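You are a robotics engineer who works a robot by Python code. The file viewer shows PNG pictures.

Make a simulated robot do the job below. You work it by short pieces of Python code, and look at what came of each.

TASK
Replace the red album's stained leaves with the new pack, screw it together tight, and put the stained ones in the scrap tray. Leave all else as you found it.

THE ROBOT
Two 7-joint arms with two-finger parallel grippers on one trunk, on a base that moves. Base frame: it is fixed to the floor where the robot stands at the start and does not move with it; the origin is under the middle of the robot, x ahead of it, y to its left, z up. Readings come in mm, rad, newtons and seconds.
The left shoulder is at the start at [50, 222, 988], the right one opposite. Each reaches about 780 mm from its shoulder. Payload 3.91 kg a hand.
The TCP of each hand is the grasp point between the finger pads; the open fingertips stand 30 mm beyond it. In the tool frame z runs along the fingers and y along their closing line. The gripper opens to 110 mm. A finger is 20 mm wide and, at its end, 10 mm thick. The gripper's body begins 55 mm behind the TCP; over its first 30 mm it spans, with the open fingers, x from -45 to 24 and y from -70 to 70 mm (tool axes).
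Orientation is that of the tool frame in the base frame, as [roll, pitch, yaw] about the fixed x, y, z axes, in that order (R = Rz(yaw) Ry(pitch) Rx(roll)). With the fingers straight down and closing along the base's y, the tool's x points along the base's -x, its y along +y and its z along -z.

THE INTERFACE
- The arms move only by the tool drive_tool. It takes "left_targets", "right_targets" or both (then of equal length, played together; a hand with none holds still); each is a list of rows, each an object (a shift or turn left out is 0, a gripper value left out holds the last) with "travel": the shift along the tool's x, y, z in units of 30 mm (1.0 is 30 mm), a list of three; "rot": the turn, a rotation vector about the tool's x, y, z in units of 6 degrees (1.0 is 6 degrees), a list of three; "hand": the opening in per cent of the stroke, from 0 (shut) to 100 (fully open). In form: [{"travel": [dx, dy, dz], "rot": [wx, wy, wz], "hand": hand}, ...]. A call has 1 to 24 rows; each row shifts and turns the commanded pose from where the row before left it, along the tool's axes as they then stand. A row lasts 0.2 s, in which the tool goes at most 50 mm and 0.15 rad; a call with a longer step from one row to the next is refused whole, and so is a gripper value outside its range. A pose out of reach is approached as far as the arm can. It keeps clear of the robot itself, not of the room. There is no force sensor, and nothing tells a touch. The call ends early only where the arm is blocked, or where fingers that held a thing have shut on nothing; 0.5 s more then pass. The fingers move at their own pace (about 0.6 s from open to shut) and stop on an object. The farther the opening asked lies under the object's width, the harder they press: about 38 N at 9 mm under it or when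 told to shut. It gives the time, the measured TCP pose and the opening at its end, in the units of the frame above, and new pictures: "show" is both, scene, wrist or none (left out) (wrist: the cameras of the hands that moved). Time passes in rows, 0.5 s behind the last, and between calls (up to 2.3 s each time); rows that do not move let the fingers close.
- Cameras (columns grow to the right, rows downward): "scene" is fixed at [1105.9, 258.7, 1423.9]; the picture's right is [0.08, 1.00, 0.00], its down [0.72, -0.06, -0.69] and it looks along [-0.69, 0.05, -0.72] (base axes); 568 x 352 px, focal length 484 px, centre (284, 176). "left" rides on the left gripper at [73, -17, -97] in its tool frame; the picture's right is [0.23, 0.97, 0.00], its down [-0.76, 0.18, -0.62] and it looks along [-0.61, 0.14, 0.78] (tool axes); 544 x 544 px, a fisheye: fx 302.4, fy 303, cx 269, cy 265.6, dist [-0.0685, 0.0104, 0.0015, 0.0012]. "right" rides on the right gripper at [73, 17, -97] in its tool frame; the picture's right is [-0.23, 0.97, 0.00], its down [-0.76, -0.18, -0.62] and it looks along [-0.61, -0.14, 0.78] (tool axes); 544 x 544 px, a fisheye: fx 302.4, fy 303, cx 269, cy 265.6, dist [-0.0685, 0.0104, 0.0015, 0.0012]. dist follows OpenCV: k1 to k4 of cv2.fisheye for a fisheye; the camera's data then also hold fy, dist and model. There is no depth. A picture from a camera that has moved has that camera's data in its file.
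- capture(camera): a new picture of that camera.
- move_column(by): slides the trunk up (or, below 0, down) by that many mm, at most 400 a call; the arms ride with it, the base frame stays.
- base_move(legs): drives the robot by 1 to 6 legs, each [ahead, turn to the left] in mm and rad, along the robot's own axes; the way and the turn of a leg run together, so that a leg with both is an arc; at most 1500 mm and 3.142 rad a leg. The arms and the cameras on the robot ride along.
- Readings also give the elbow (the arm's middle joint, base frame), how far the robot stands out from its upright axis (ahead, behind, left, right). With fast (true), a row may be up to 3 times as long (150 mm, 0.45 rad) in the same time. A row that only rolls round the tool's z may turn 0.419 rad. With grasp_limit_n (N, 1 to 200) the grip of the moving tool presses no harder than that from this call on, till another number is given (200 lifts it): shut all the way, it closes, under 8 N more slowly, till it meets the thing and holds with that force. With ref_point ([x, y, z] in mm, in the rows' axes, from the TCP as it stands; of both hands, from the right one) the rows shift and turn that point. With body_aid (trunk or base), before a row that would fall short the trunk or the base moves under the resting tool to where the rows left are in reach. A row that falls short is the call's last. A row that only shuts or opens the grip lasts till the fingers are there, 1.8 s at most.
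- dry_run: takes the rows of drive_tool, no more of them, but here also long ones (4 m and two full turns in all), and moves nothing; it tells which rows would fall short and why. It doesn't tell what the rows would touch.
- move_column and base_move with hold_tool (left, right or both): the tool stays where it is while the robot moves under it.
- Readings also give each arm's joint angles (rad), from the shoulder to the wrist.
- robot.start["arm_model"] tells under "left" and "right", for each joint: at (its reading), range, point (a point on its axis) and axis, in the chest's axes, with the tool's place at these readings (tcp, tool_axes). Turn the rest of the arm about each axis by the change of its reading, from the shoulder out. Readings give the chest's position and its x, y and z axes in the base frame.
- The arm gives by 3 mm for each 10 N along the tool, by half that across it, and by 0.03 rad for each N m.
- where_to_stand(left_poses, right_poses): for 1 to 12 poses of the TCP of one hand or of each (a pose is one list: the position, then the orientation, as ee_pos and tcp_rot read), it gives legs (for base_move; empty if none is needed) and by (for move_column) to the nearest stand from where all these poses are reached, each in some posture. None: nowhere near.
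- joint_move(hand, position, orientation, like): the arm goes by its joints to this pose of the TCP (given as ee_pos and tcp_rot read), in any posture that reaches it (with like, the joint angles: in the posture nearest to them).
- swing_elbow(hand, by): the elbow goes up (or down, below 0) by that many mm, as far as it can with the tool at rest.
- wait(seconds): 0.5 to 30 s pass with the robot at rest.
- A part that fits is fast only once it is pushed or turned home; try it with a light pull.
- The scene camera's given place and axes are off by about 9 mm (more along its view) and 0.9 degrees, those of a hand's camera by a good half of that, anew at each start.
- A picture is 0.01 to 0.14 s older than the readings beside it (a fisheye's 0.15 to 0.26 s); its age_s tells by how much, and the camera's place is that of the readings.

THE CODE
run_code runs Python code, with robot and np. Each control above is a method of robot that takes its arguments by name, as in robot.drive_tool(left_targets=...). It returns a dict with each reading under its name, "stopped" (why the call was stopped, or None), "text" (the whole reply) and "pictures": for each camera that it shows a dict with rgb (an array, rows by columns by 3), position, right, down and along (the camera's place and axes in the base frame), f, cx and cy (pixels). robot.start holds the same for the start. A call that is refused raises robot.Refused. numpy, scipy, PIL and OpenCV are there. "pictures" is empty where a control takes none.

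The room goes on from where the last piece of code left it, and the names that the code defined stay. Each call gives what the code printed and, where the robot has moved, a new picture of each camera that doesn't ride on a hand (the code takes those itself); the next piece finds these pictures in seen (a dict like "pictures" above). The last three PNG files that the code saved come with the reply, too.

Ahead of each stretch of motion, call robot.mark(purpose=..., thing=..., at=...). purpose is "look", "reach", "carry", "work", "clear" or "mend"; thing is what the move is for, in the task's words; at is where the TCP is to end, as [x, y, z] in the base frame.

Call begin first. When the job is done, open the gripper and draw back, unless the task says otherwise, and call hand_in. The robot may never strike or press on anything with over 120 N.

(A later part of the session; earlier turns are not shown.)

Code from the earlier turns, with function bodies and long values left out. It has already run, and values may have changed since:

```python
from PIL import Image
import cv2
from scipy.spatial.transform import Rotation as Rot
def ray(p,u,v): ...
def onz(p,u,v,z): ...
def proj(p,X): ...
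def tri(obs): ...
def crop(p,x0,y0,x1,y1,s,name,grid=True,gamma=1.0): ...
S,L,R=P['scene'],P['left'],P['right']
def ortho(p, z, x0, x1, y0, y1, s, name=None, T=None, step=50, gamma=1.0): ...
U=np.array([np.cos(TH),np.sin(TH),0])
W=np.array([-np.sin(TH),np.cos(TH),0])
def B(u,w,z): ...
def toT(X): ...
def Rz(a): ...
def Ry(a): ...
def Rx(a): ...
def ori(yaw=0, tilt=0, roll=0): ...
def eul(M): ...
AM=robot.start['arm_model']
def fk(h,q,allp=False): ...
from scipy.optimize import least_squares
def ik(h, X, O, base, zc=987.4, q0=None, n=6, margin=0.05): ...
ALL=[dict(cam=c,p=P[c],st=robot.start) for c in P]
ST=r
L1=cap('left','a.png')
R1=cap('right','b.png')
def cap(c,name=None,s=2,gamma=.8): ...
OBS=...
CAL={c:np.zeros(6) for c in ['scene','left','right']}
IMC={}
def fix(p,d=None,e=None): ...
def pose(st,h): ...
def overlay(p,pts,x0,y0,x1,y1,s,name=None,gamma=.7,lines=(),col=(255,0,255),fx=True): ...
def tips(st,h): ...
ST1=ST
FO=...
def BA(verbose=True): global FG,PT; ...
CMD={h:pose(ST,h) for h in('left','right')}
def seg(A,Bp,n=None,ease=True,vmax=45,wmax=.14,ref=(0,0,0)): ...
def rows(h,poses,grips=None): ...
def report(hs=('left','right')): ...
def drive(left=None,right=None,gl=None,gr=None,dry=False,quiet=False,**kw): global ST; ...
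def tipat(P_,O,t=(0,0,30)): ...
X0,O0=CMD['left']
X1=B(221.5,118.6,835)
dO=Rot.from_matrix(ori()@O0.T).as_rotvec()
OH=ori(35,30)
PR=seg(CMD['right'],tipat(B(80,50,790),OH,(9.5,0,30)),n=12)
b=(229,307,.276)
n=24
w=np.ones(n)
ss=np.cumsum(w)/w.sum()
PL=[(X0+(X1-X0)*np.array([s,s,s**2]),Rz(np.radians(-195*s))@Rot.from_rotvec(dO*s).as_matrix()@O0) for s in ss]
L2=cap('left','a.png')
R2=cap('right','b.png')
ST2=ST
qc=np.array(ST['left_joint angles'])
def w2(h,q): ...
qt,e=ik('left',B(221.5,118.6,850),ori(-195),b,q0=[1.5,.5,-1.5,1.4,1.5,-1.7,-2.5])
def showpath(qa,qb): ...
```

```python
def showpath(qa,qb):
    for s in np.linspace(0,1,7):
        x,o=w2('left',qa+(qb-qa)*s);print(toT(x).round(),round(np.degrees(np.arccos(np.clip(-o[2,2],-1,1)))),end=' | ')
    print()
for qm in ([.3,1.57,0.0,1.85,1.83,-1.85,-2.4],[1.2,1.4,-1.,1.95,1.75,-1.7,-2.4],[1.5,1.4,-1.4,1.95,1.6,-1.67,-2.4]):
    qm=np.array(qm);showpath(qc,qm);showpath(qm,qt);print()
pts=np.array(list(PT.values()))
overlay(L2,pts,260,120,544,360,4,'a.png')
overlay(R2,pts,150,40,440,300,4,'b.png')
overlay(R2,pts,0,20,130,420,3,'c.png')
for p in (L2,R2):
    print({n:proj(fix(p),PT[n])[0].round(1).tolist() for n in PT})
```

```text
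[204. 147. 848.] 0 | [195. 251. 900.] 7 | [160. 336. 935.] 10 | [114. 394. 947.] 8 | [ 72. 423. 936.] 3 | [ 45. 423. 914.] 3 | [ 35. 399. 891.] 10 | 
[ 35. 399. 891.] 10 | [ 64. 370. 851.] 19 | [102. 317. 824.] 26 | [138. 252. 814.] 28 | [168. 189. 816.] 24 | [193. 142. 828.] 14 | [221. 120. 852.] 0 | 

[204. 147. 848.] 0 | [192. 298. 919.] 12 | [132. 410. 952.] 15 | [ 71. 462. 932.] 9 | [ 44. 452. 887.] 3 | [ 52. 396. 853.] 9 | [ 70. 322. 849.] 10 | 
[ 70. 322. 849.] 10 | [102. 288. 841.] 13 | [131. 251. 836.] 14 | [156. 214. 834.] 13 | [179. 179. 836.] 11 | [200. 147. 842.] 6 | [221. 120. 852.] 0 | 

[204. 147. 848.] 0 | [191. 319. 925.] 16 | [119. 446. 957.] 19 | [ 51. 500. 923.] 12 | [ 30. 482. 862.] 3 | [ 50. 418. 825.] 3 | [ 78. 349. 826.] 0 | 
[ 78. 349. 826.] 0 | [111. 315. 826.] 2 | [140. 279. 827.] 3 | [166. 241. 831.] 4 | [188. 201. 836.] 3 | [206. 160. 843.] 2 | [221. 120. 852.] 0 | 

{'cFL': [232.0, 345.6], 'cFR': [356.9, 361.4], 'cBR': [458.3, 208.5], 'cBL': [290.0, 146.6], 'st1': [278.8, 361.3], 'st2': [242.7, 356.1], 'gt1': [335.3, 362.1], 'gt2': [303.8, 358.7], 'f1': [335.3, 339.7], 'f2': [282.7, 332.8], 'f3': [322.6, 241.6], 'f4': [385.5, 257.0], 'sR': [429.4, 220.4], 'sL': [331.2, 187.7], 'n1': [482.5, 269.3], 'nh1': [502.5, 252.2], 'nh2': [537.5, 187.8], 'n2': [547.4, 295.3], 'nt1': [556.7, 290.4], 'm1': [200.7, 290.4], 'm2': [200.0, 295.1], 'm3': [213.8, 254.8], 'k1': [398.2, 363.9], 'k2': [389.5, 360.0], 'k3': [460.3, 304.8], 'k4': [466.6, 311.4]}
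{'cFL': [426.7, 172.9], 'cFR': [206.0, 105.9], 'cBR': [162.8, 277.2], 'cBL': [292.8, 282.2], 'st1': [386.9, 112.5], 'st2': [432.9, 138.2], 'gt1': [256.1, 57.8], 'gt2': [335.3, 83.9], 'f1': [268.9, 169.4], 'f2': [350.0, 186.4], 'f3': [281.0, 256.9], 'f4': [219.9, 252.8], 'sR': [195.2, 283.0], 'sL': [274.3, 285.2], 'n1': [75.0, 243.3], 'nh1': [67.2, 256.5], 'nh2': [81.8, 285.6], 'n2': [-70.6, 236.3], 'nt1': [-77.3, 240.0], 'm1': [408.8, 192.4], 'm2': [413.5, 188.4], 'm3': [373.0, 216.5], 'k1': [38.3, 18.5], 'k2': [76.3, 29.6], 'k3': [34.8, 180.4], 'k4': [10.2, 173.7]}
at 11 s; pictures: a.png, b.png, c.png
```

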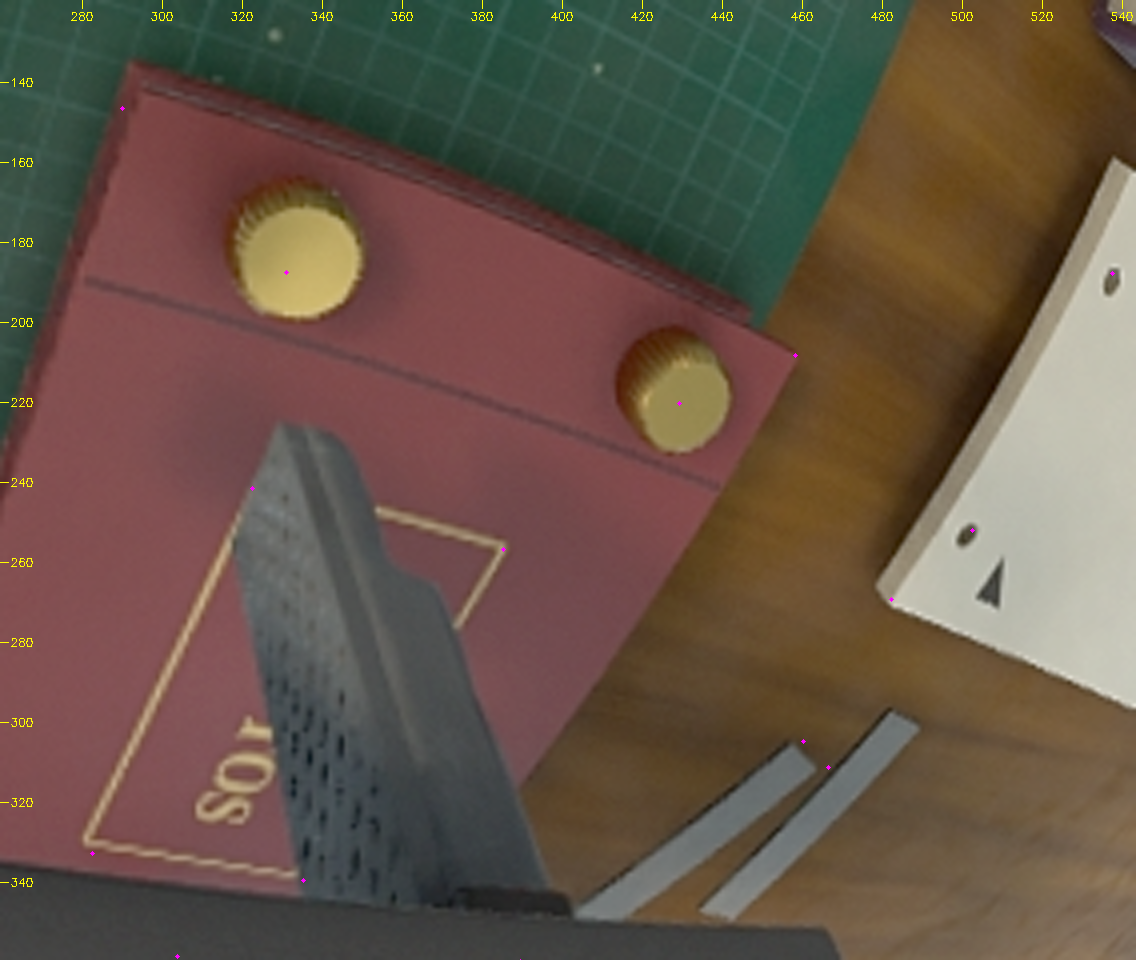

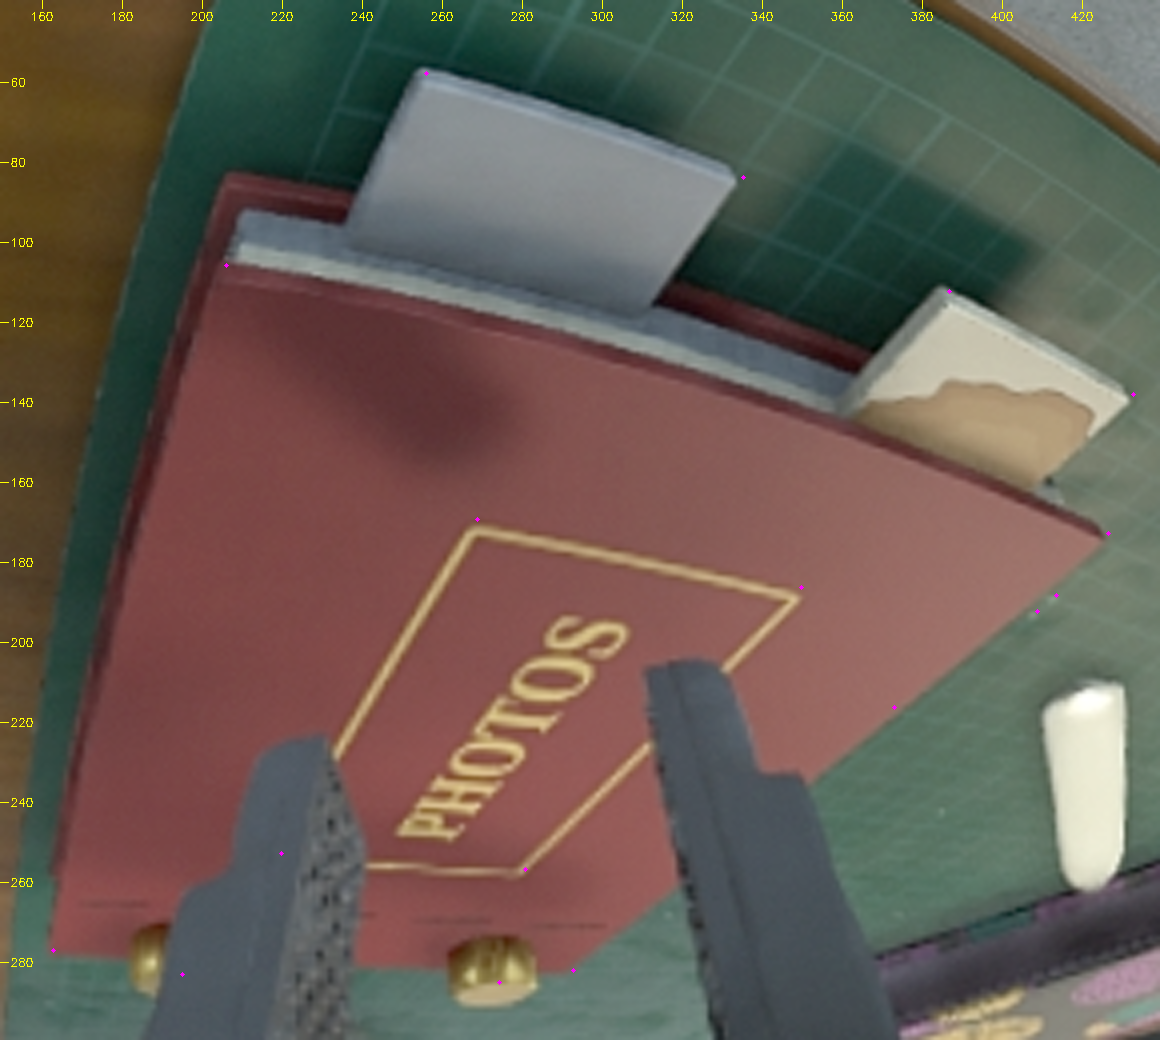

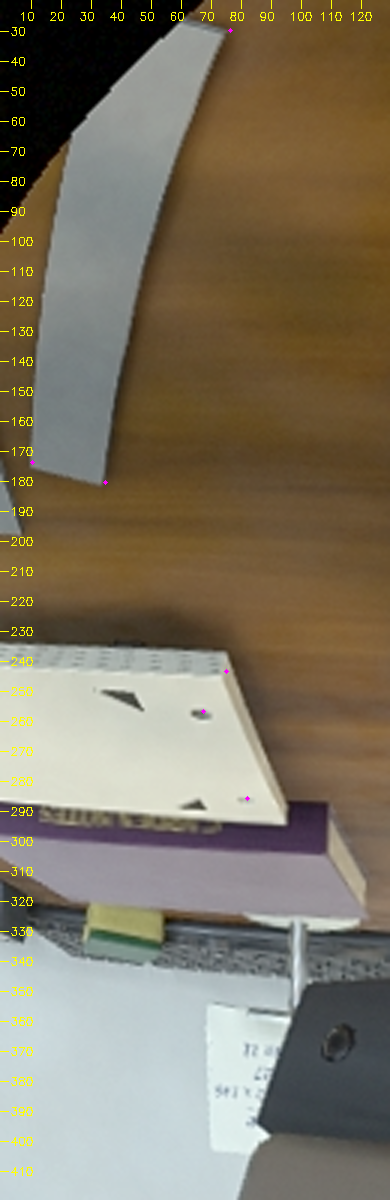

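```python
def add(p,d):
    for n,uv in d.items(): OBS.setdefault(n,[]).append((p,)+tuple(uv))
add(L2,dict(cBR=(458.8,209.2),cBL=(294,142.5),f2=(281.2,329.7),f4=(385.8,255.7),sR=(430.3,220.5),sL=(334.5,185.2),n1=(482.5,270.8),nh1=(501.2,253.3),nh2=(537.3,189.6),k3=(457.8,305.2),k4=(464,311.3),n3=(540.5,160.7)))
add(R2,dict(cFL=(426.2,174.5),cFR=(204.3,109.7),cBR=(161.8,278),cBL=(293,282.7),st1=(387,115.5),st2=(432,140),gt1=(255,60),gt2=(333.7,85.8),f1=(267.7,171.8),f2=(349,188.8),f3=(280,257.8),n1=(74.2,244.8),nh1=(66.7,257.7),nh2=(81.3,286.2),k3=(34.3,181.3),k4=(9.8,175.3),k2=(75.3,30.8),m1=(407.8,193.2),m2=(412.3,189),n3=(93.5,294.5)))
OBS['sL']=[o for o in OBS['sL'] if o[0] is not L1];OBS['sR']=[o for o in OBS['sR'] if o[0] is not R]
FO+=[(L2,ST2,'left',1,1,330,225.2),(L2,ST2,'left',-1,1,317.5,254),(R2,ST2,'right',1,-1,231,222.8),(R2,ST2,'right',-1,-1,241.3,252),(R2,ST2,'right',1,1,310.8,206)]
BA()
```

```text
0 scene rms 0.22 E [ 0.  0. -0.] [0. 0. 0.] []
1 left rms 0.23 E [-0.5 -0.5  0.1] [ 1.  -1.1  0.3] []
2 right rms 0.44 E [ 0.3 -0.2 -0.2] [ 0.9  1.1 -0.1] [('cFR', array([0.5, 1. ]))]
3 left rms 0.32 E [-0.   0.   0.1] [-0.2 -0.1  0.4] []
4 right rms 0.26 E [-0.2  0.4 -0.1] [-0.4 -1.3  1.1] []
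6 left rms 0.45 E [-0.3  0.2 -0.1] [-0.3  0.8 -2.1] [('n3', array([1.2, 0.2]))]
7 right rms 0.35 E [-0.1 -0.1  0.3] [-0.4 -0.  -0.4] [('cBL', array([-1.6,  0.4]))]
fingers [[0.8, -1.8], [-0.5, -1.9], [-0.9, -0.4], [0.5, 0.4], [-0.7, 1.1], [-0.4, 1.2], [-0.4, 0.4], [0.3, -1.0], [-1.1, -0.5], [0.3, 0.4], [0.5, -0.1], [0.2, 3.7], [0.8, 4.2], [1.0, -0.8], [1.0, -0.8], [-0.8, -0.2]] [ 9.6   0.61 30.21]
scene [ 2.3 -1.6 -9.2] [ 0.8   0.4  -0.06] sd [2.1 2.2 1.9]
left [-8.3 -3.4 -5.3] [ 0.36  0.44 -0.05] sd [0.4 0.6 0.6]
right [ -1.9  -2.6 -10.8] [ 0.25 -0.32  0.33] sd [0.3 0.5 0.6]
cFL [ 39.3 146.9 764.8] [0.4 0.5 0.6]
cFR [ 40.7   6.6 764.8] [0.4 0.4 0.6]
cBR [239.1   7.9 764.9] [0.5 0.5 0.6]
cBL [239.7 148.5 764.6] [0.5 0.5 0.6]
st1 [ 16.3  91.3 759.7] [0.4 0.5 0.7]
st2 [ 16.4 131.6 759.1] [0.4 0.5 0.7]
gt1 [ 17.2  21.5 751.6] [0.4 0.4 0.8]
gt2 [ 17.3  61.4 751.3] [0.4 0.4 0.8]
f1 [ 73.8  49.7 765. ] [0.4 0.4 0.6]
f2 [ 73.2 104.6 764.8] [0.4 0.4 0.6]
f3 [178.  105.5 764.9] [0.5 0.5 0.6]
f4 [178.4  50.6 764.9] [0.4 0.5 0.6]
sR [223.8  37.6 775.5] [0.4 0.5 0.7]
sL [223.8 117.4 775.4] [0.5 0.5 1. ]
n1 [191.5 -75.2 758.3] [0.6 0.6 0.7]
nh1 [218.3 -88.5 758.3] [0.6 0.6 0.7]
nh2 [298.  -88.3 758.1] [0.7 0.7 0.7]
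n2 [ 191.3 -269.2  757.7] [0.8 0.9 1.1]
nt1 [ 204.3 -295.3  755.9] [0.9 1.  1.1]
m1 [ 83.8 186.6 740.9] [0.4 0.5 0.7]
m2 [ 77.4 186.4 740.9] [0.4 0.5 0.7]
m3 [127.9 180.4 740.9] [0.5 0.6 0.7]
k1 [  8.7 -83.1 740.7] [0.6 0.6 0.7]
k2 [ 16.3 -62.4 740.7] [0.5 0.5 0.7]
k3 [ 129.1 -102.8  740.8] [0.5 0.5 0.7]
k4 [ 121.5 -123.9  740.8] [0.5 0.6 0.7]
n3 [325.5 -75.9 757. ] [1. 1. 1.]
at 11 s; pictures: none, as the robot has not moved
```

```python
def camM(p):
    M=np.stack([p['right'],p['down'],p['along']],1); u_,s_,v_=np.linalg.svd(M);return u_@v_
C2T={}
for h,p in(('left',L1),('right',R1)):
    X,O=pose(ST1,h);C2T[h]=(O.T@(p['position']-X),O.T@camM(p));print(C2T[h][0])
def toolof(p):
    t,M=C2T[p['cam']];O=camM(p)@M.T;return p['position']-O@t,O
print(toolof(L2)[0],ST2['left_ee_pos'],toolof(R2)[0],ST2['right_ee_pos'],toolof(L)[0],toolof(R)[0])
def stof(p,g):
    X,O=toolof(p);h=p['cam'];return {h+'_ee_pos':X,h+'_tcp_rot':eul(O),h+'_grip_width':g}
FO=[(p,stof(p,st[h+'_grip_width']) if p['cam']==h else st,h,*r) for p,st,h,*r in FO]
BA()
p=cap('left');print(toolof(p)[0],eul(toolof(p)[1]))
```

```text
[ 71.46488632 -15.4158141  -96.72467471]
[ 72.50797971  17.1244711  -96.7003897 ]
[664.52194232 617.91064345 847.23662462] [662.0, 615.2, 845.9] [564.64307559 482.37276208 820.99179787] [564.6, 483.3, 819.7] [327.45788137 459.19407359 902.22159642] [402.36252366  27.15224115 967.89483725]
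0 scene rms 0.22 E [ 0.  0. -0.] [-0.  0.  0.] []
1 left rms 0.24 E [-0.6 -0.4  0. ] [ 0.9 -1.2  0.3] []
2 right rms 0.44 E [ 0.3 -0.1 -0.2] [ 0.8  0.9 -0.1] [('cFR', array([0.4, 1. ]))]
3 left rms 0.31 E [-0.   0.1  0.1] [-0.2 -0.1  0.3] []
4 right rms 0.27 E [-0.1  0.4 -0.1] [-0.4 -1.1  1.1] []
6 left rms 0.44 E [-0.2  0.2 -0.1] [-0.3  1.  -1.9] [('n3', array([1.2, 0.2]))]
7 right rms 0.36 E [ 0.  -0.3  0.3] [-0.2  0.1 -0.3] [('cBL', array([-1.6,  0.4])), ('n3', array([ 0.8, -1. ]))]
fingers [[1.1, -1.1], [-0.2, -1.4], [-0.8, 0.4], [0.7, 1.0], [-0.2, 0.3], [-0.0, 0.4], [-0.1, -0.3], [0.6, -1.8], [-1.1, -0.4], [0.3, 0.4], [0.5, -0.1], [-0.1, 0.0], [0.3, 1.1], [0.1, 0.1], [0.2, 0.1], [-1.2, 0.6]] [ 9.55  0.6  30.15]
scene [  2.3  -1.5 -10.1] [ 0.8   0.39 -0.08] sd [2.1 2.2 1.9]
left [-8.5 -3.9 -5.4] [ 0.28  0.48 -0.09] sd [0.4 0.5 0.6]
right [ -2.3  -2.  -10.9] [ 0.27 -0.29  0.32] sd [0.3 0.5 0.6]
cFL [ 39.4 146.9 764.9] [0.4 0.5 0.6]
cFR [ 40.9   6.4 765. ] [0.4 0.4 0.6]
cBR [239.4   7.9 765. ] [0.5 0.5 0.6]
cBL [239.9 148.5 764.8] [0.5 0.5 0.6]
st1 [ 16.5  91.3 759.9] [0.4 0.5 0.7]
st2 [ 16.5 131.6 759.2] [0.4 0.5 0.7]
gt1 [ 17.4  21.4 751.8] [0.4 0.4 0.8]
gt2 [ 17.4  61.3 751.4] [0.4 0.4 0.8]
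f1 [ 74.   49.6 765.1] [0.4 0.4 0.6]
f2 [ 73.4 104.6 765. ] [0.4 0.4 0.6]
f3 [178.2 105.6 765. ] [0.5 0.5 0.6]
f4 [178.7  50.6 765. ] [0.4 0.5 0.6]
sR [224.1  37.6 775.5] [0.4 0.5 0.7]
sL [224.  117.5 775.5] [0.5 0.5 1. ]
n1 [191.8 -75.3 758.4] [0.6 0.5 0.7]
nh1 [218.6 -88.5 758.4] [0.6 0.6 0.7]
nh2 [298.4 -88.3 758.2] [0.7 0.7 0.7]
n2 [ 191.7 -269.4  757.7] [0.8 0.9 1.1]
nt1 [ 204.8 -295.6  755.9] [0.8 0.9 1.1]
m1 [ 83.9 186.6 741.1] [0.4 0.5 0.7]
m2 [ 77.5 186.4 741. ] [0.4 0.5 0.7]
m3 [128.  180.5 741. ] [0.5 0.6 0.7]
k1 [  8.9 -83.3 740.9] [0.6 0.6 0.7]
k2 [ 16.5 -62.6 740.9] [0.5 0.4 0.7]
k3 [ 129.4 -102.9  741. ] [0.5 0.5 0.7]
k4 [ 121.8 -124.1  740.9] [0.5 0.6 0.7]
n3 [325.9 -75.8 757. ] [1. 1. 1.]
[664.52194232 617.91064345 847.23662462] [ 3.13752470e+00 -3.09477631e-05  3.16872555e-01]
at 11 s; pictures: none, as the robot has not moved
```

```python
def iknear(h,X,O,q0):
    Rb=np.array(ST['chest axes']).T;Xc=Rb.T@(X-np.array(ST['chest position']));Oc=Rb.T@O;rg=np.array(AM[h]['range'])
    def f(q):
        x,o=fk(h,q);return np.r_[x-Xc,300*Rot.from_matrix(o@Oc.T).as_rotvec(),1.0*(q-q0)]
    r=least_squares(f,np.clip(q0,rg[:,0]+.03,rg[:,1]-.03),bounds=(rg[:,0]+.02,rg[:,1]-.02));return r.x,np.linalg.norm(r.fun[:6])
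for pos,lk in [((60,350,900),[1.0,1.4,-.8,1.9,1.8,-1.7,-2.4]),((80,330,900),[1.2,1.3,-1,1.9,1.8,-1.7,-2.4]),((40,330,910),[1.0,1.4,-.8,2,1.8,-1.7,-2.4])]:
    qm,e=iknear('left',B(*pos),ori(-190),np.array(lk));print(qm.round(2),e);showpath(qc,qm)
```

```text
[ 1.17  1.35 -0.76  1.96  1.65 -1.99 -2.72] 0.0025030606095376566
[204. 147. 848.] 0 | [188. 296. 927.] 13 | [126. 406. 967.] 16 | [ 62. 459. 956.] 11 | [ 32. 456. 920.] 3 | [ 39. 412. 894.] 2 | [ 60. 350. 900.] 0 | 
[ 1.36  1.28 -0.97  1.92  1.65 -1.96 -2.67] 0.0020302880146641734
[204. 147. 848.] 0 | [188. 309. 932.] 14 | [119. 425. 969.] 15 | [ 56. 473. 947.] 9 | [ 36. 458. 904.] 1 | [ 54. 400. 883.] 5 | [ 80. 330. 900.] 0 | 
[ 1.26  1.38 -0.83  2.06  1.73 -1.99 -2.62] 0.006467337228408856
[204. 147. 848.] 0 | [184. 293. 928.] 13 | [119. 398. 969.] 15 | [ 54. 445. 958.] 10 | [ 24. 436. 924.] 2 | [ 26. 390. 903.] 3 | [ 40. 330. 910.] 0 |
at 11 s; pictures: none, as the robot has not moved
```

```python
Xm=B(65,335,885);Om=ori(-185)
qm,e=iknear('left',Xm,Om,np.array([1.3,1.35,-1.2,1.95,1.8,-1.6,-2.5]));print(qm.round(2),e);showpath(qc,qm)
robot.mark(purpose='mend',thing="left arm's posture for the screws",at=list(Xm))
r=robot.joint_move(hand='left',position=Xm.tolist(),orientation=eul(Om).tolist(),like=qm.tolist());ST=r
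print(r['text'])
CMD['left']=(Xm,Om);report()
```

```text
[ 1.45  1.37 -1.13  1.99  1.68 -1.87 -2.6 ] 0.0014111145322114067
[204. 147. 848.] 0 | [187. 308. 931.] 14 | [117. 424. 968.] 17 | [ 51. 474. 946.] 10 | [ 28. 458. 900.] 1 | [ 43. 401. 874.] 4 | [ 65. 335. 885.] 0 | 
clock: 16.4
left_ee_pos: [476.8, 758.3, 885.6]
left_tcp_rot: [3.137, 0.002, 0.197]
left_grip_width: 43.9
left_joint angles: [1.21, 1.342, -0.867, 1.984, 1.644, -1.925, -2.592]
left_elbow: [219.6, 832.6, 974.7]
right_ee_pos: [564.8, 483.4, 819.6]
right_tcp_rot: [-3.14, 0.523, -2.252]
right_grip_width: 39.8
right_joint angles: [1.623, 0.195, -1.635, 2.018, -2.049, 1.328, -1.859]
right_elbow: [630.8, 152.0, 1002.9]
trunk travel left (down, up): [-230.0, 253.0]
robot x, y, heading: [229.3, 308.9, 0.277]
stands out: [463.0, 293.0, 575.0, 317.0]
chest position: [229.4, 307.9, 991.0]
chest axes: [[0.9624, 0.2718, -0.0003], [-0.2718, 0.9624, 0.0], [0.0003, 0.0001, 1.0]]
left T [ 65.4 335.3 885.6] err [0.4 0.3 0.6] rerr(mrad) [-4.  2.  3.] grip 43.9 q [1.21, 1.342, -0.867, 1.984, 1.644, -1.925, -2.592]
right T [ 73.7  46.8 819.6] err [-0.8  0.7 -1.1] rerr(mrad) [-1. -0. -3.] grip 39.8 q [1.623, 0.195, -1.635, 2.018, -2.049, 1.328, -1.859]
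at 16 s; pictures: scene
```

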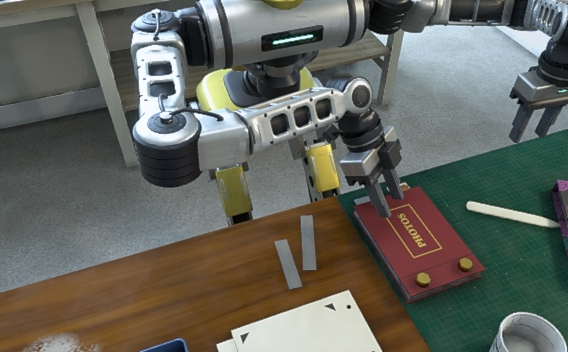

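```python
def arc(A,Bp,n,zpow=2.,lift=0,yaw=None):
    w=np.sin(np.linspace(0,np.pi,n+2)[1:-1])**.5;ss=np.cumsum(w)/w.sum();rv=Rot.from_matrix(Bp[1]@A[1].T).as_rotvec();out=[]
    for s in ss:
        X=A[0]+(Bp[0]-A[0])*np.array([s,s,s**zpow]);X[2]+=lift*np.sin(np.pi*s)
        out.append((X,Rot.from_rotvec(rv*s).as_matrix()@A[1]))
    return out
X1=B(224,117.5,812)
robot.mark(purpose='reach',thing="red album's left screw",at=list(X1))
drive(arc(CMD['left'],(X1,ori(-195)),9,3),seg(CMD['right'],tipat(B(80,50,762),OH,(9.5,0,30)),n=8))
L3=cap('left','a.png');R3=cap('right','b.png')
def circ(c,r,n=40): return np.array([np.array(c)+r*np.array([np.cos(a),np.sin(a),0]) for a in np.linspace(0,2*np.pi,n)])
X,O=pose(ST,'left')
overlay(L3,[X+O@[0,0,X[2]-775.5]],200,130,480,330,4,'c.png',lines=[circ(PT['sL'],10),circ(PT['sR'],10)])
print(ST['text'])
```

```text
left T [223.6 116.2 812.3] err [-0.4 -1.3  0.3] rerr(mrad) [ 3.  2. -0.] grip 43.9 q [1.478, 0.506, -1.384, 1.37, 1.464, -1.698, -2.548]
right T [ 75.7  47.1 797.4] err [1.3 1.  4.7] rerr(mrad) [ 4. -6. -1.] grip 39.9 q [1.581, 0.195, -1.682, 2.016, -2.124, 1.3, -1.838]
clock: 18.7
left_ee_pos: [689.6, 591.7, 812.3]
left_tcp_rot: [-3.139, 0.003, 0.019]
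left_grip_width: 43.9
left_joint angles: [1.478, 0.506, -1.384, 1.37, 1.464, -1.698, -2.548]
left_elbow: [441.3, 730.7, 968.9]
right_ee_pos: [566.7, 484.3, 797.4]
right_tcp_rot: [-3.141, 0.531, -2.25]
right_grip_width: 39.9
right_joint angles: [1.581, 0.195, -1.682, 2.016, -2.124, 1.3, -1.838]
right_elbow: [631.9, 150.4, 992.5]
left joints allow a turn about the tool's z of: [0.349, -5.585]
right joints allow a turn about the tool's z of: [5.585, -1.745]
trunk travel left (down, up): [-232.0, 250.0]
robot x, y, heading: [229.3, 308.9, 0.277]
stands out: [623.0, 293.0, 417.0, 319.0]
chest position: [228.7, 307.1, 989.8]
chest axes: [[0.9624, 0.2718, 0.0009], [-0.2718, 0.9624, 0.0003], [-0.0008, -0.0005, 1.0]]
at 19 s; pictures: scene, a.png, b.png, c.png
```

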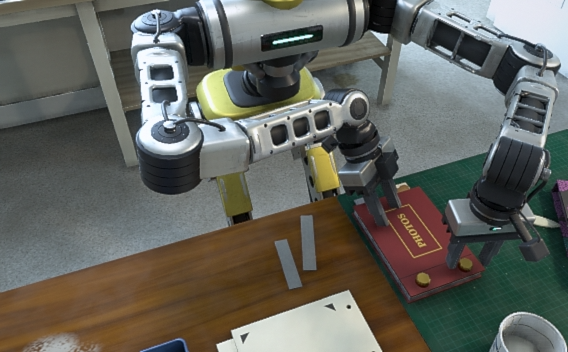

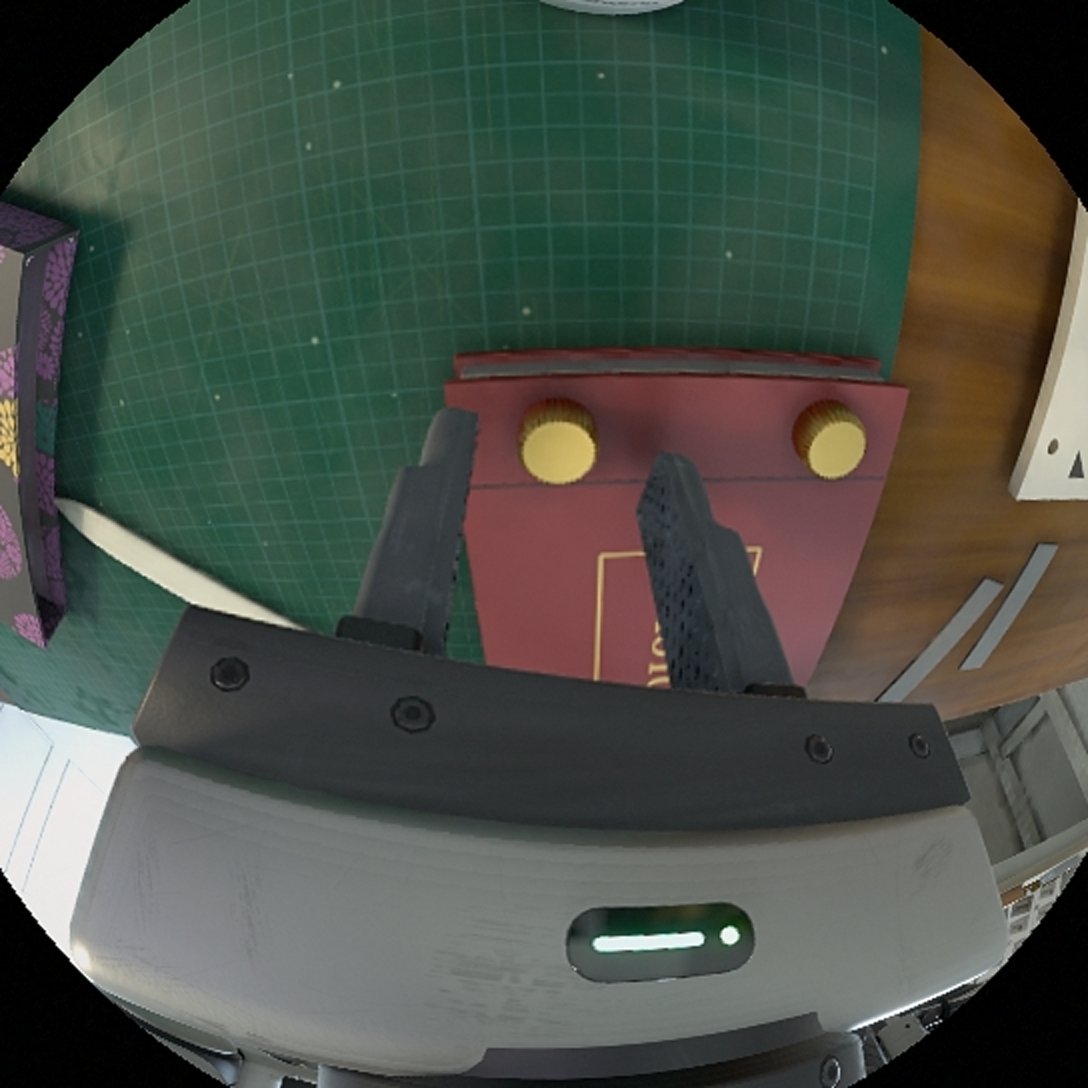

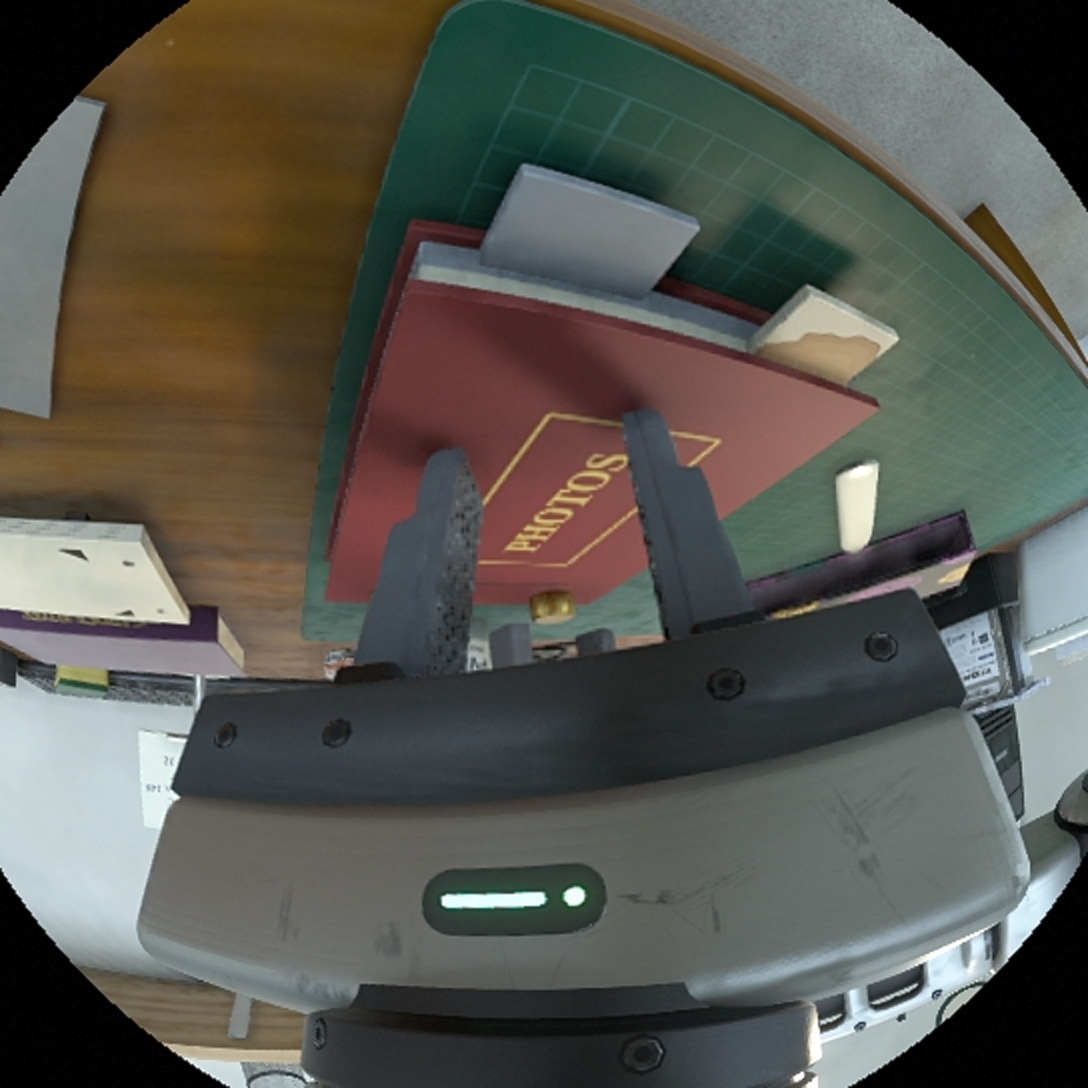

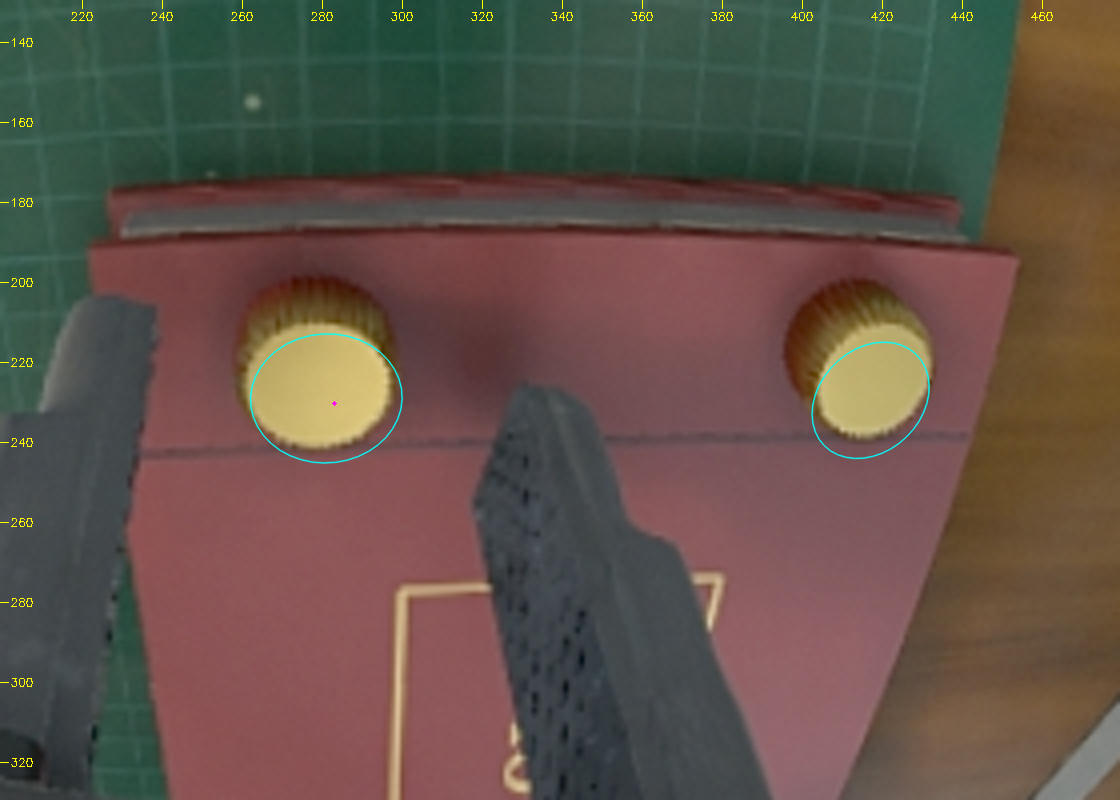

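```python
S3=cap('scene')
def shift(pa,pb,x0,y0,x1,y1):
    a=cv2.cvtColor(pa['rgb'],cv2.COLOR_RGB2GRAY).astype(np.float32);b_=cv2.cvtColor(pb['rgb'],cv2.COLOR_RGB2GRAY).astype(np.float32)
    Wm=np.array([[1,0,x0],[0,1,y0]],np.float32)
    c,Wm=cv2.findTransformECC(a[y0:y1,x0:x1],b_,Wm,cv2.MOTION_TRANSLATION,(3,100,1e-5),None,1);return (Wm[:,2]-[x0,y0]).round(2),round(c,3)
print(shift(S,S3,405,268,440,302),shift(S,S3,452,258,486,280),shift(S,S3,320,285,360,315))
def blob(p,u,v,r=4):
    u0,v0=int(round(u)),int(round(v));a=p['rgb'][v0-r:v0+r+1,u0-r:u0+r+1,0].astype(float);a=a-np.median(a);a=np.clip(a-.3*a.max(),0,None)
    yy,xx=np.mgrid[-r:r+1,-r:r+1];return (u0+(a*xx).sum()/a.sum(),v0+(a*yy).sum()/a.sum())
sp={'m5':[(L2,328,128),(L3,262.7,155),(S,474,287)],'m6':[(L2,409,136.5),(L3,364,127),(S,449.3,308)],'m7':[(L2,233,106),(L3,157.5,170),(R1,432.3,216)],'m8':[(L2,169.5,115),(L3,108.5,198.5)],'m9':[(L2,392,54.5),(L3,300,37.5)],'m10':[(L2,487.5,86),(L3,442,25)],'m11':[(L2,293,9),(L3,168.5,42)]}
for n,l in sp.items():
    OBS[n]=[(p,)+blob(p,u,v,3 if p['cam']!='scene' else 2) for p,u,v in l]
    print(n,[toT(onz(fix(o[0]),o[1],o[2],741)) for o in OBS[n]])
print(toT(onz(fix(L3),279,225.7,775.5)),toT(onz(fix(L3),418,224.5,775.5)),toT(toolof(L3)[0]))
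```

```text
(array([-0.14,  0.17]), 0.952) (array([0.02, 0.17]), 0.9) (array([0.03, 0.  ]), 0.996)
m5 [array([252.6, 125.2, 741. ]), array([254.7, 126.6, 741. ]), array([251.2, 126.1, 741. ])]
m6 [array([270.7,  65. , 741. ]), array([274. ,  67.2, 741. ]), array([269.7,  66.2, 741. ])]
m7 [array([249.8, 191.8, 741. ]), array([250.5, 192.9, 741. ]), array([248.1, 192.6, 741. ])]
m8 [array([235.2, 234.3, 741. ]), array([235.1, 234.8, 741. ])]
m9 [array([324.6, 101.2, 741. ]), array([326.9, 104.5, 741. ])]
m10 [array([348.8,  13.4, 741. ]), array([352.9,  17.4, 741. ])]
m11 [array([330.7, 173.6, 741. ]), array([331.4, 176.8, 741. ])]
[226.4 118.6 775.5] [227.7  38.2 775.5] [227.6 117.4 813. ]
at 19 s; pictures: none, as the robot has not moved
```

```python
for e in ALL:
    h=e['cam']
    if h=='scene': continue
    X,O=pose(e['st'],h);p=e['p'];Mn=O.T@camM(p)
    x,o=fk(h,e['st'][h+'_joint angles']);Rb=np.array(e['st']['chest axes']).T
    print(p['id'],h,(O.T@(p['position']-X)).round(1),(Rot.from_matrix(Mn@C2T[h][1].T).as_rotvec()*1e3).round(1),'fk-read',(Rb@x+e['st']['chest position']-X).round(1),(Rot.from_matrix(Rb@o@O.T).as_rotvec()*1e3).round(1))
for i in range(2):
    p=robot.capture(camera='left')['pictures']['left'];print(p['position'],p['right'])
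print(L3['position'],L3['right'])
```

```text
1 left [ 71.3 -15.2 -97.6] [-5.1 -1.1  0. ] fk-read [-0.6  0.  -0.6] [-0.1 -0.2  0.4]
2 right [ 73.   18.2 -96.6] [-1.1  0.3  1.4] fk-read [-1.1 -0.2 -0.7] [ 0.3 -1.5 -1.8]
3 left [ 71.5 -15.4 -96.7] [0. 0. 0.] fk-read [ 1.3 -0.7 -0. ] [-2.1 -1.1  0.8]
4 right [ 72.5  17.1 -96.7] [0. 0. 0.] fk-read [ 0.6 -0.2 -0.7] [-1.7 -2.8  1.4]
6 left [ 74.7 -17.5 -98. ] [-3.5  0.   1.1] fk-read [0.7 0.7 2.2] [ 1.7 -1.1 -0. ]
7 right [ 72.3  16.4 -98.3] [-0.3  1.7 -1.6] fk-read [0.7 0.3 2.1] [ 1.1 -2.1  2.1]
8 left [ 74.7 -17.5 -98. ] [-3.5  0.   1.1] fk-read [0.7 0.7 2.2] [ 1.7 -1.1 -0. ]
9 left [ 75.1 -17.7 -97.4] [-3.2 -0.4  1.9] fk-read [ 1.4 -0.2 -0.5] [-0.7  1.3 -0.3]
10 right [ 74.6  16.6 -97. ] [-0.1  0.6  0.4] fk-read [-0.2 -1.3 -0.4] [ 1.  -2.5  0.3]
[764.6 610.6 909.5] [ 0.2461 -0.9693 -0.0041]
[764.6 610.6 909.5] [ 0.2461 -0.9693 -0.0041]
[764.6 610.6 909.5] [ 0.2461 -0.9693 -0.0041]
at 19 s; pictures: none, as the robot has not moved
```

```python
import inspect
add(L3,dict(sL=(279,225.7),sR=(418,224.5),cBL=(221.5,192.5),cBR=(454.3,194.5),f3=(300,277.3),f4=(379.7,273.8)))
C2T['left']=(np.array([73.,-16.7,-97.3]),Rot.from_rotvec([-.003,-.0004,.0008]).as_matrix()@C2T['left'][1])
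C2T['right']=(np.array([73.,17,-97.1]),Rot.from_rotvec([-.0004,.0006,0]).as_matrix()@C2T['right'][1])
FO=[(p,stof(p,st[h+'_grip_width']) if p['cam']==h else st,h,*r) for p,st,h,*r in FO]
LOOSE={L2['id']:4}
def BA(verbose=True):
    global PT,FG
    names=[n for n in OBS if len(OBS[n])>1];cams=list(CAL);ims={}
    for n in names:
        for o in OBS[n]: ims[o[0]['id']]=o[0]
    ids=sorted(ims)
    by={i:[(k,o[1],o[2]) for k,n in enumerate(names) for o in OBS[n] if o[0]['id']==i] for i in ids}
    x0=np.r_[np.concatenate([CAL[c] for c in cams]),np.zeros(6*len(ids)),np.concatenate([tri([(fix(o[0]),o[1],o[2]) for o in OBS[n]])[0] for n in names]),9,0,30]
    sc={'scene':np.r_[5,5,8,.009,.009,.009],'left':np.r_[4,4,6,.0055,.0055,.0055],'right':np.r_[4,4,6,.0055,.0055,.0055]}
    def f(x,det=False):
        g=x[-3:];x=x[:-3]
        C={c:x[6*i:6*i+6] for i,c in enumerate(cams)};E=x[18:18+6*len(ids)].reshape(-1,6);X=x[18+6*len(ids):].reshape(-1,3)
        res=[]
        for j,i in enumerate(ids):
            a=np.array(by[i]);r=(proj(fix(ims[i],C[ims[i]['cam']],E[j]),X[a[:,0].astype(int)])-a[:,1:])
            if det: print(i,ims[i]['cam'],'rms',np.sqrt((r**2).mean()).round(2),'E',E[j][:3].round(1),(E[j][3:]*1e3).round(1),[(names[int(k)],v.round(1)) for k,v in zip(a[:,0],r) if np.abs(v).max()>1])
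            res.append(r.ravel()/.35)
            res.append(E[j]/(np.r_[1,1,1,.002,.002,.002]*(0.01 if ims[i]['cam']=='scene' else LOOSE.get(i,1))))
        rr=[]
        for p,st,h,sx,sy,u,v in FO:
            Xt,O=pose(st,h);rr.append(proj(fix(p,C[p['cam']],np.zeros(6)),Xt+O@[sx*g[0],sy*(st[h+'_grip_width']/2+g[1]),g[2]])[0]-[u,v])
        if det: print('fingers',np.round(rr,1).tolist(),g.round(2))
        res.append(np.ravel(rr)/.7);res.append((g-[9,0,30])/[1,.5,.5])
        for c in cams: res.append(C[c]/sc[c])
        for gg in (('m',),('k',),('c','f')):
            z=np.array([X[k,2] for k,n in enumerate(names) if n[0] in gg]);res.append((z-z.mean())/.2)
        return np.concatenate(res)
    r=least_squares(f,x0,x_scale='jac',loss='soft_l1',f_scale=2)
    x=r.x;FG=x[-3:]
    for i,c in enumerate(cams): CAL[c]=x[6*i:6*i+6]
    for j,i in enumerate(ids): IMC[i]=x[18+6*j:24+6*j]
    X=x[18+6*len(ids):-3].reshape(-1,3);PT=dict(zip(names,X))
    f(x,True)
    for i,c in enumerate(cams): print(c,CAL[c][:3].round(1),np.degrees(CAL[c][3:]).round(2))
    if verbose: print({n:toT(X[k]).tolist() for k,n in enumerate(names)})
BA()
q=fix(L3,e=np.zeros(6));X,O=toolof(L3);zz=PT['sL'][2]+q['position'][2]-fix(L3)['position'][2]
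print('screw rel tool',toT(onz(q,279,225.7,zz))-toT(X+O@[0,0,X[2]-zz]))
```

```text
0 scene rms 0.2 E [-0.  0. -0.] [-0. -0.  0.] []
1 left rms 0.19 E [-0.3 -0.8 -0.3] [ 1.1 -0.4 -0.2] []
2 right rms 0.41 E [0.3 0.2 0.1] [ 1.1 -0.6  1. ] [('cFR', array([0.5, 1. ]))]
3 left rms 0.23 E [-0.3  0.6  0.4] [ 0.1  0.5 -0.1] []
4 right rms 0.23 E [ 0.   0.3 -0.2] [-0.4 -1.1  0.3] []
6 left rms 0.35 E [-4.1  0.5 -0.9] [ -0.5  15.  -17.2] [('n1', array([-1.2, -0.4])), ('n3', array([1.5, 0.2]))]
7 right rms 0.29 E [-0.3 -0.7  0.4] [-0.2  1.1  0.2] [('n3', array([ 0.8, -1.1]))]
9 left rms 0.17 E [-0.7  1.8 -0.1] [-0.8 -1.3  0.8] []
fingers [[0.6, -0.2], [-0.3, -0.5], [-0.9, -0.4], [0.8, 0.4], [-0.1, 0.1], [-0.1, 0.2], [0.1, -0.0], [0.7, -1.5], [-0.8, -0.5], [0.5, 0.4], [0.5, -0.4], [-0.3, -0.3], [0.4, 0.9], [0.2, 0.1], [0.2, 0.1], [-0.9, 0.6]] [ 9.58  0.68 30.04]
scene [  3.2  -1.7 -11.2] [ 0.71  0.3  -0.37]
left [-7.  -2.6 -4.2] [0.43 0.14 0.19]
right [ -2.4  -1.9 -10.7] [ 0.21 -0.15  0.2 ]
{'cFL': [39.2, 146.6, 764.9], 'cFR': [41.2, 6.3, 764.9], 'cBR': [240.0, 8.7, 764.9], 'cBL': [238.8, 149.4, 764.8], 'st1': [16.6, 91.0, 759.6], 'st2': [16.5, 131.2, 759.1], 'gt1': [17.7, 21.2, 751.3], 'gt2': [17.7, 61.1, 751.1], 'f1': [74.2, 49.6, 765.0], 'f2': [73.2, 104.3, 765.0], 'f3': [178.0, 105.8, 765.0], 'f4': [178.7, 51.1, 765.0], 'sR': [224.1, 38.4, 775.8], 'sL': [223.1, 118.7, 775.7], 'n1': [193.0, -74.9, 758.1], 'nh1': [220.0, -88.1, 758.1], 'nh2': [300.4, -87.7, 757.6], 'n2': [193.5, -269.4, 757.4], 'nt1': [206.7, -295.4, 755.6], 'm1': [83.7, 186.7, 741.0], 'm2': [77.4, 186.5, 741.0], 'm3': [127.8, 180.7, 741.1], 'k1': [9.7, -83.6, 740.4], 'k2': [17.2, -62.8, 740.4], 'k3': [130.7, -103.0, 740.4], 'k4': [123.1, -124.2, 740.4], 'n3': [328.1, -75.1, 756.5], 'm5': [251.6, 126.8, 741.1],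 'm6': [270.5, 66.8, 741.1], 'm7': [247.9, 193.5, 741.0], 'm8': [232.8, 235.9, 741.0], 'm9': [324.1, 103.8, 741.1], 'm10': [349.5, 16.0, 741.1], 'm11': [329.3, 176.5, 741.1]}
screw rel tool [-1.3  1.   0. ]
at 19 s; pictures: none, as the robot has not moved
```

```python
SL=(223.1,118.7);SR=(224.1,38.4)
def roll(h,deg,dz=0,step=23.5,first=()):
    # CCW from above positive (tool pointing down); pure roll rows
    X,O=CMD[h];a=list(first);rest=abs(deg)-sum(a);n=int(np.ceil(rest/step));a+= [rest/n]*n
    return [(X,O@Rz(-np.sign(deg)*np.radians(t))) for t in np.cumsum(a)]
X1=B(*SL,797.5)
robot.mark(purpose='reach',thing="red album's left screw",at=list(X1))
p=seg(CMD['left'],(X1,ori(-205)),n=3)
drive(p+[p[-1],p[-1]],gl=[38,32,28,28,0])
La=cap('left');Ra=cap('right')
robot.mark(purpose='work',thing="red album's left screw",at=list(X1))
drive(roll('left',40,step=12,first=(4,6,8)))
Lb=cap('left');Rb_=cap('right')
def side(ims,name): 
    H=max(i.shape[0] for i in ims);Image.fromarray(np.hstack([np.pad(i,((0,H-i.shape[0]),(0,4),(0,0))) for i in ims])).save(name)
side([overlay(p,[],210,170,350,310,4) for p in(La,Lb)],'a.png')
side([overlay(p,[],240,275,320,335,7) for p in(Ra,Rb_)],'b.png')
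```

```text
left T [222.9 118.8 798. ] err [-0.2  0.1  0.5] rerr(mrad) [ 1. -2.  0.] grip 20.8 q [1.452, 0.52, -1.393, 1.388, 1.449, -1.669, -2.719]
left T [222.9 118.8 798.1] err [-0.2  0.1  0.6] rerr(mrad) [ 1. -2. -1.] grip 20.8 q [1.447, 0.517, -1.382, 1.386, 1.44, -1.674, -2.023]
at 21 s; pictures: scene, a.png, b.png
```

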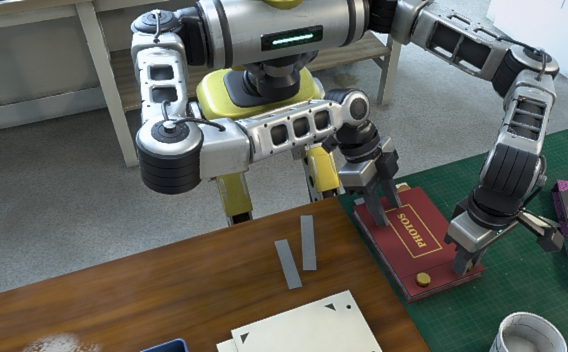

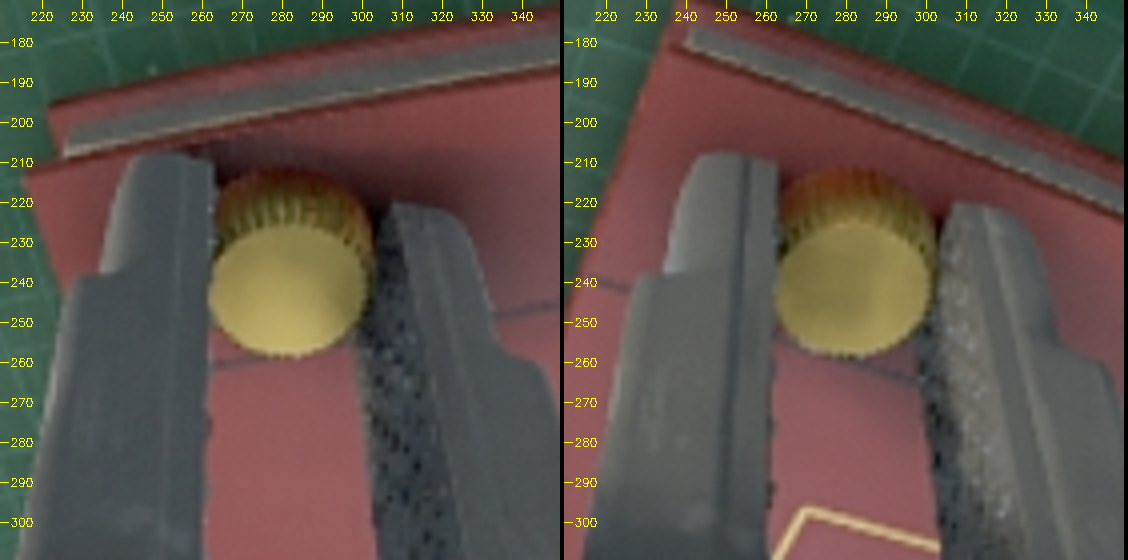

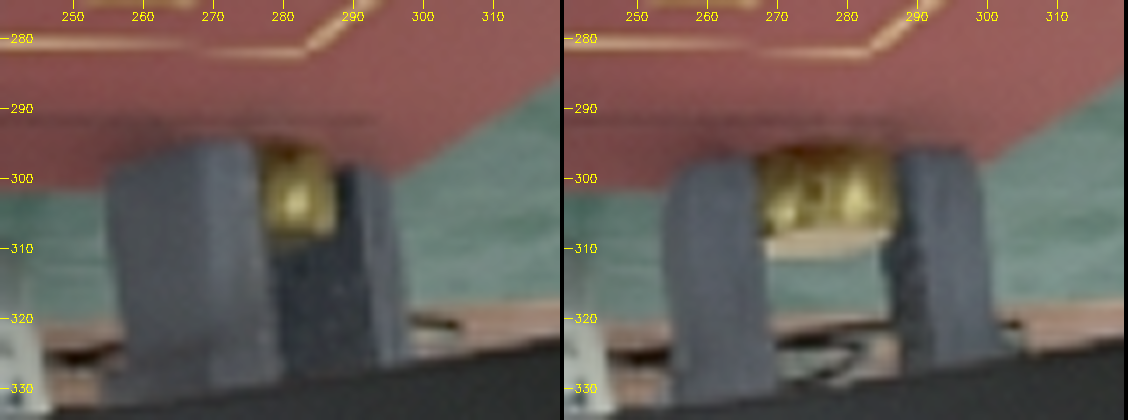

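```python
def turn(h,deg,dz=0,first=8):
    X,O=CMD[h];s=np.sign(deg);X=X+[0,0,dz];rest=abs(deg)-first;n=int(np.ceil(rest/23.5))
    return [(X,O@Rz(-s*np.radians(t))) for t in np.r_[first,first+rest*np.arange(1,n+1)/n]]
drive(turn('left',275,1.0))
Lc=cap('left');Rc=cap('right')
side([overlay(p,[],210,170,350,310,4) for p in(Lb,Lc)],'a.png')
side([overlay(p,[],240,275,320,335,7) for p in(Rb_,Rc)],'b.png')
report()
```

```text
left T [223.2 117.7 798.5] err [ 0.1 -1.   0. ] rerr(mrad) [ 1. -1.  1.] grip 20.8 q [1.292, 0.475, -1.127, 1.389, 1.262, -1.82, 2.745]
left T [223.2 117.7 798.5] err [ 0.1 -1.   0. ] rerr(mrad) [ 1. -1.  1.] grip 20.8 q [1.292, 0.475, -1.127, 1.389, 1.262, -1.82, 2.745]
right T [ 75.7  47.4 797.4] err [1.3 1.2 4.7] rerr(mrad) [ 5. -5.  1.] grip 39.9 q [1.581, 0.195, -1.682, 2.018, -2.124, 1.299, -1.838]
at 24 s; pictures: scene, a.png, b.png
```

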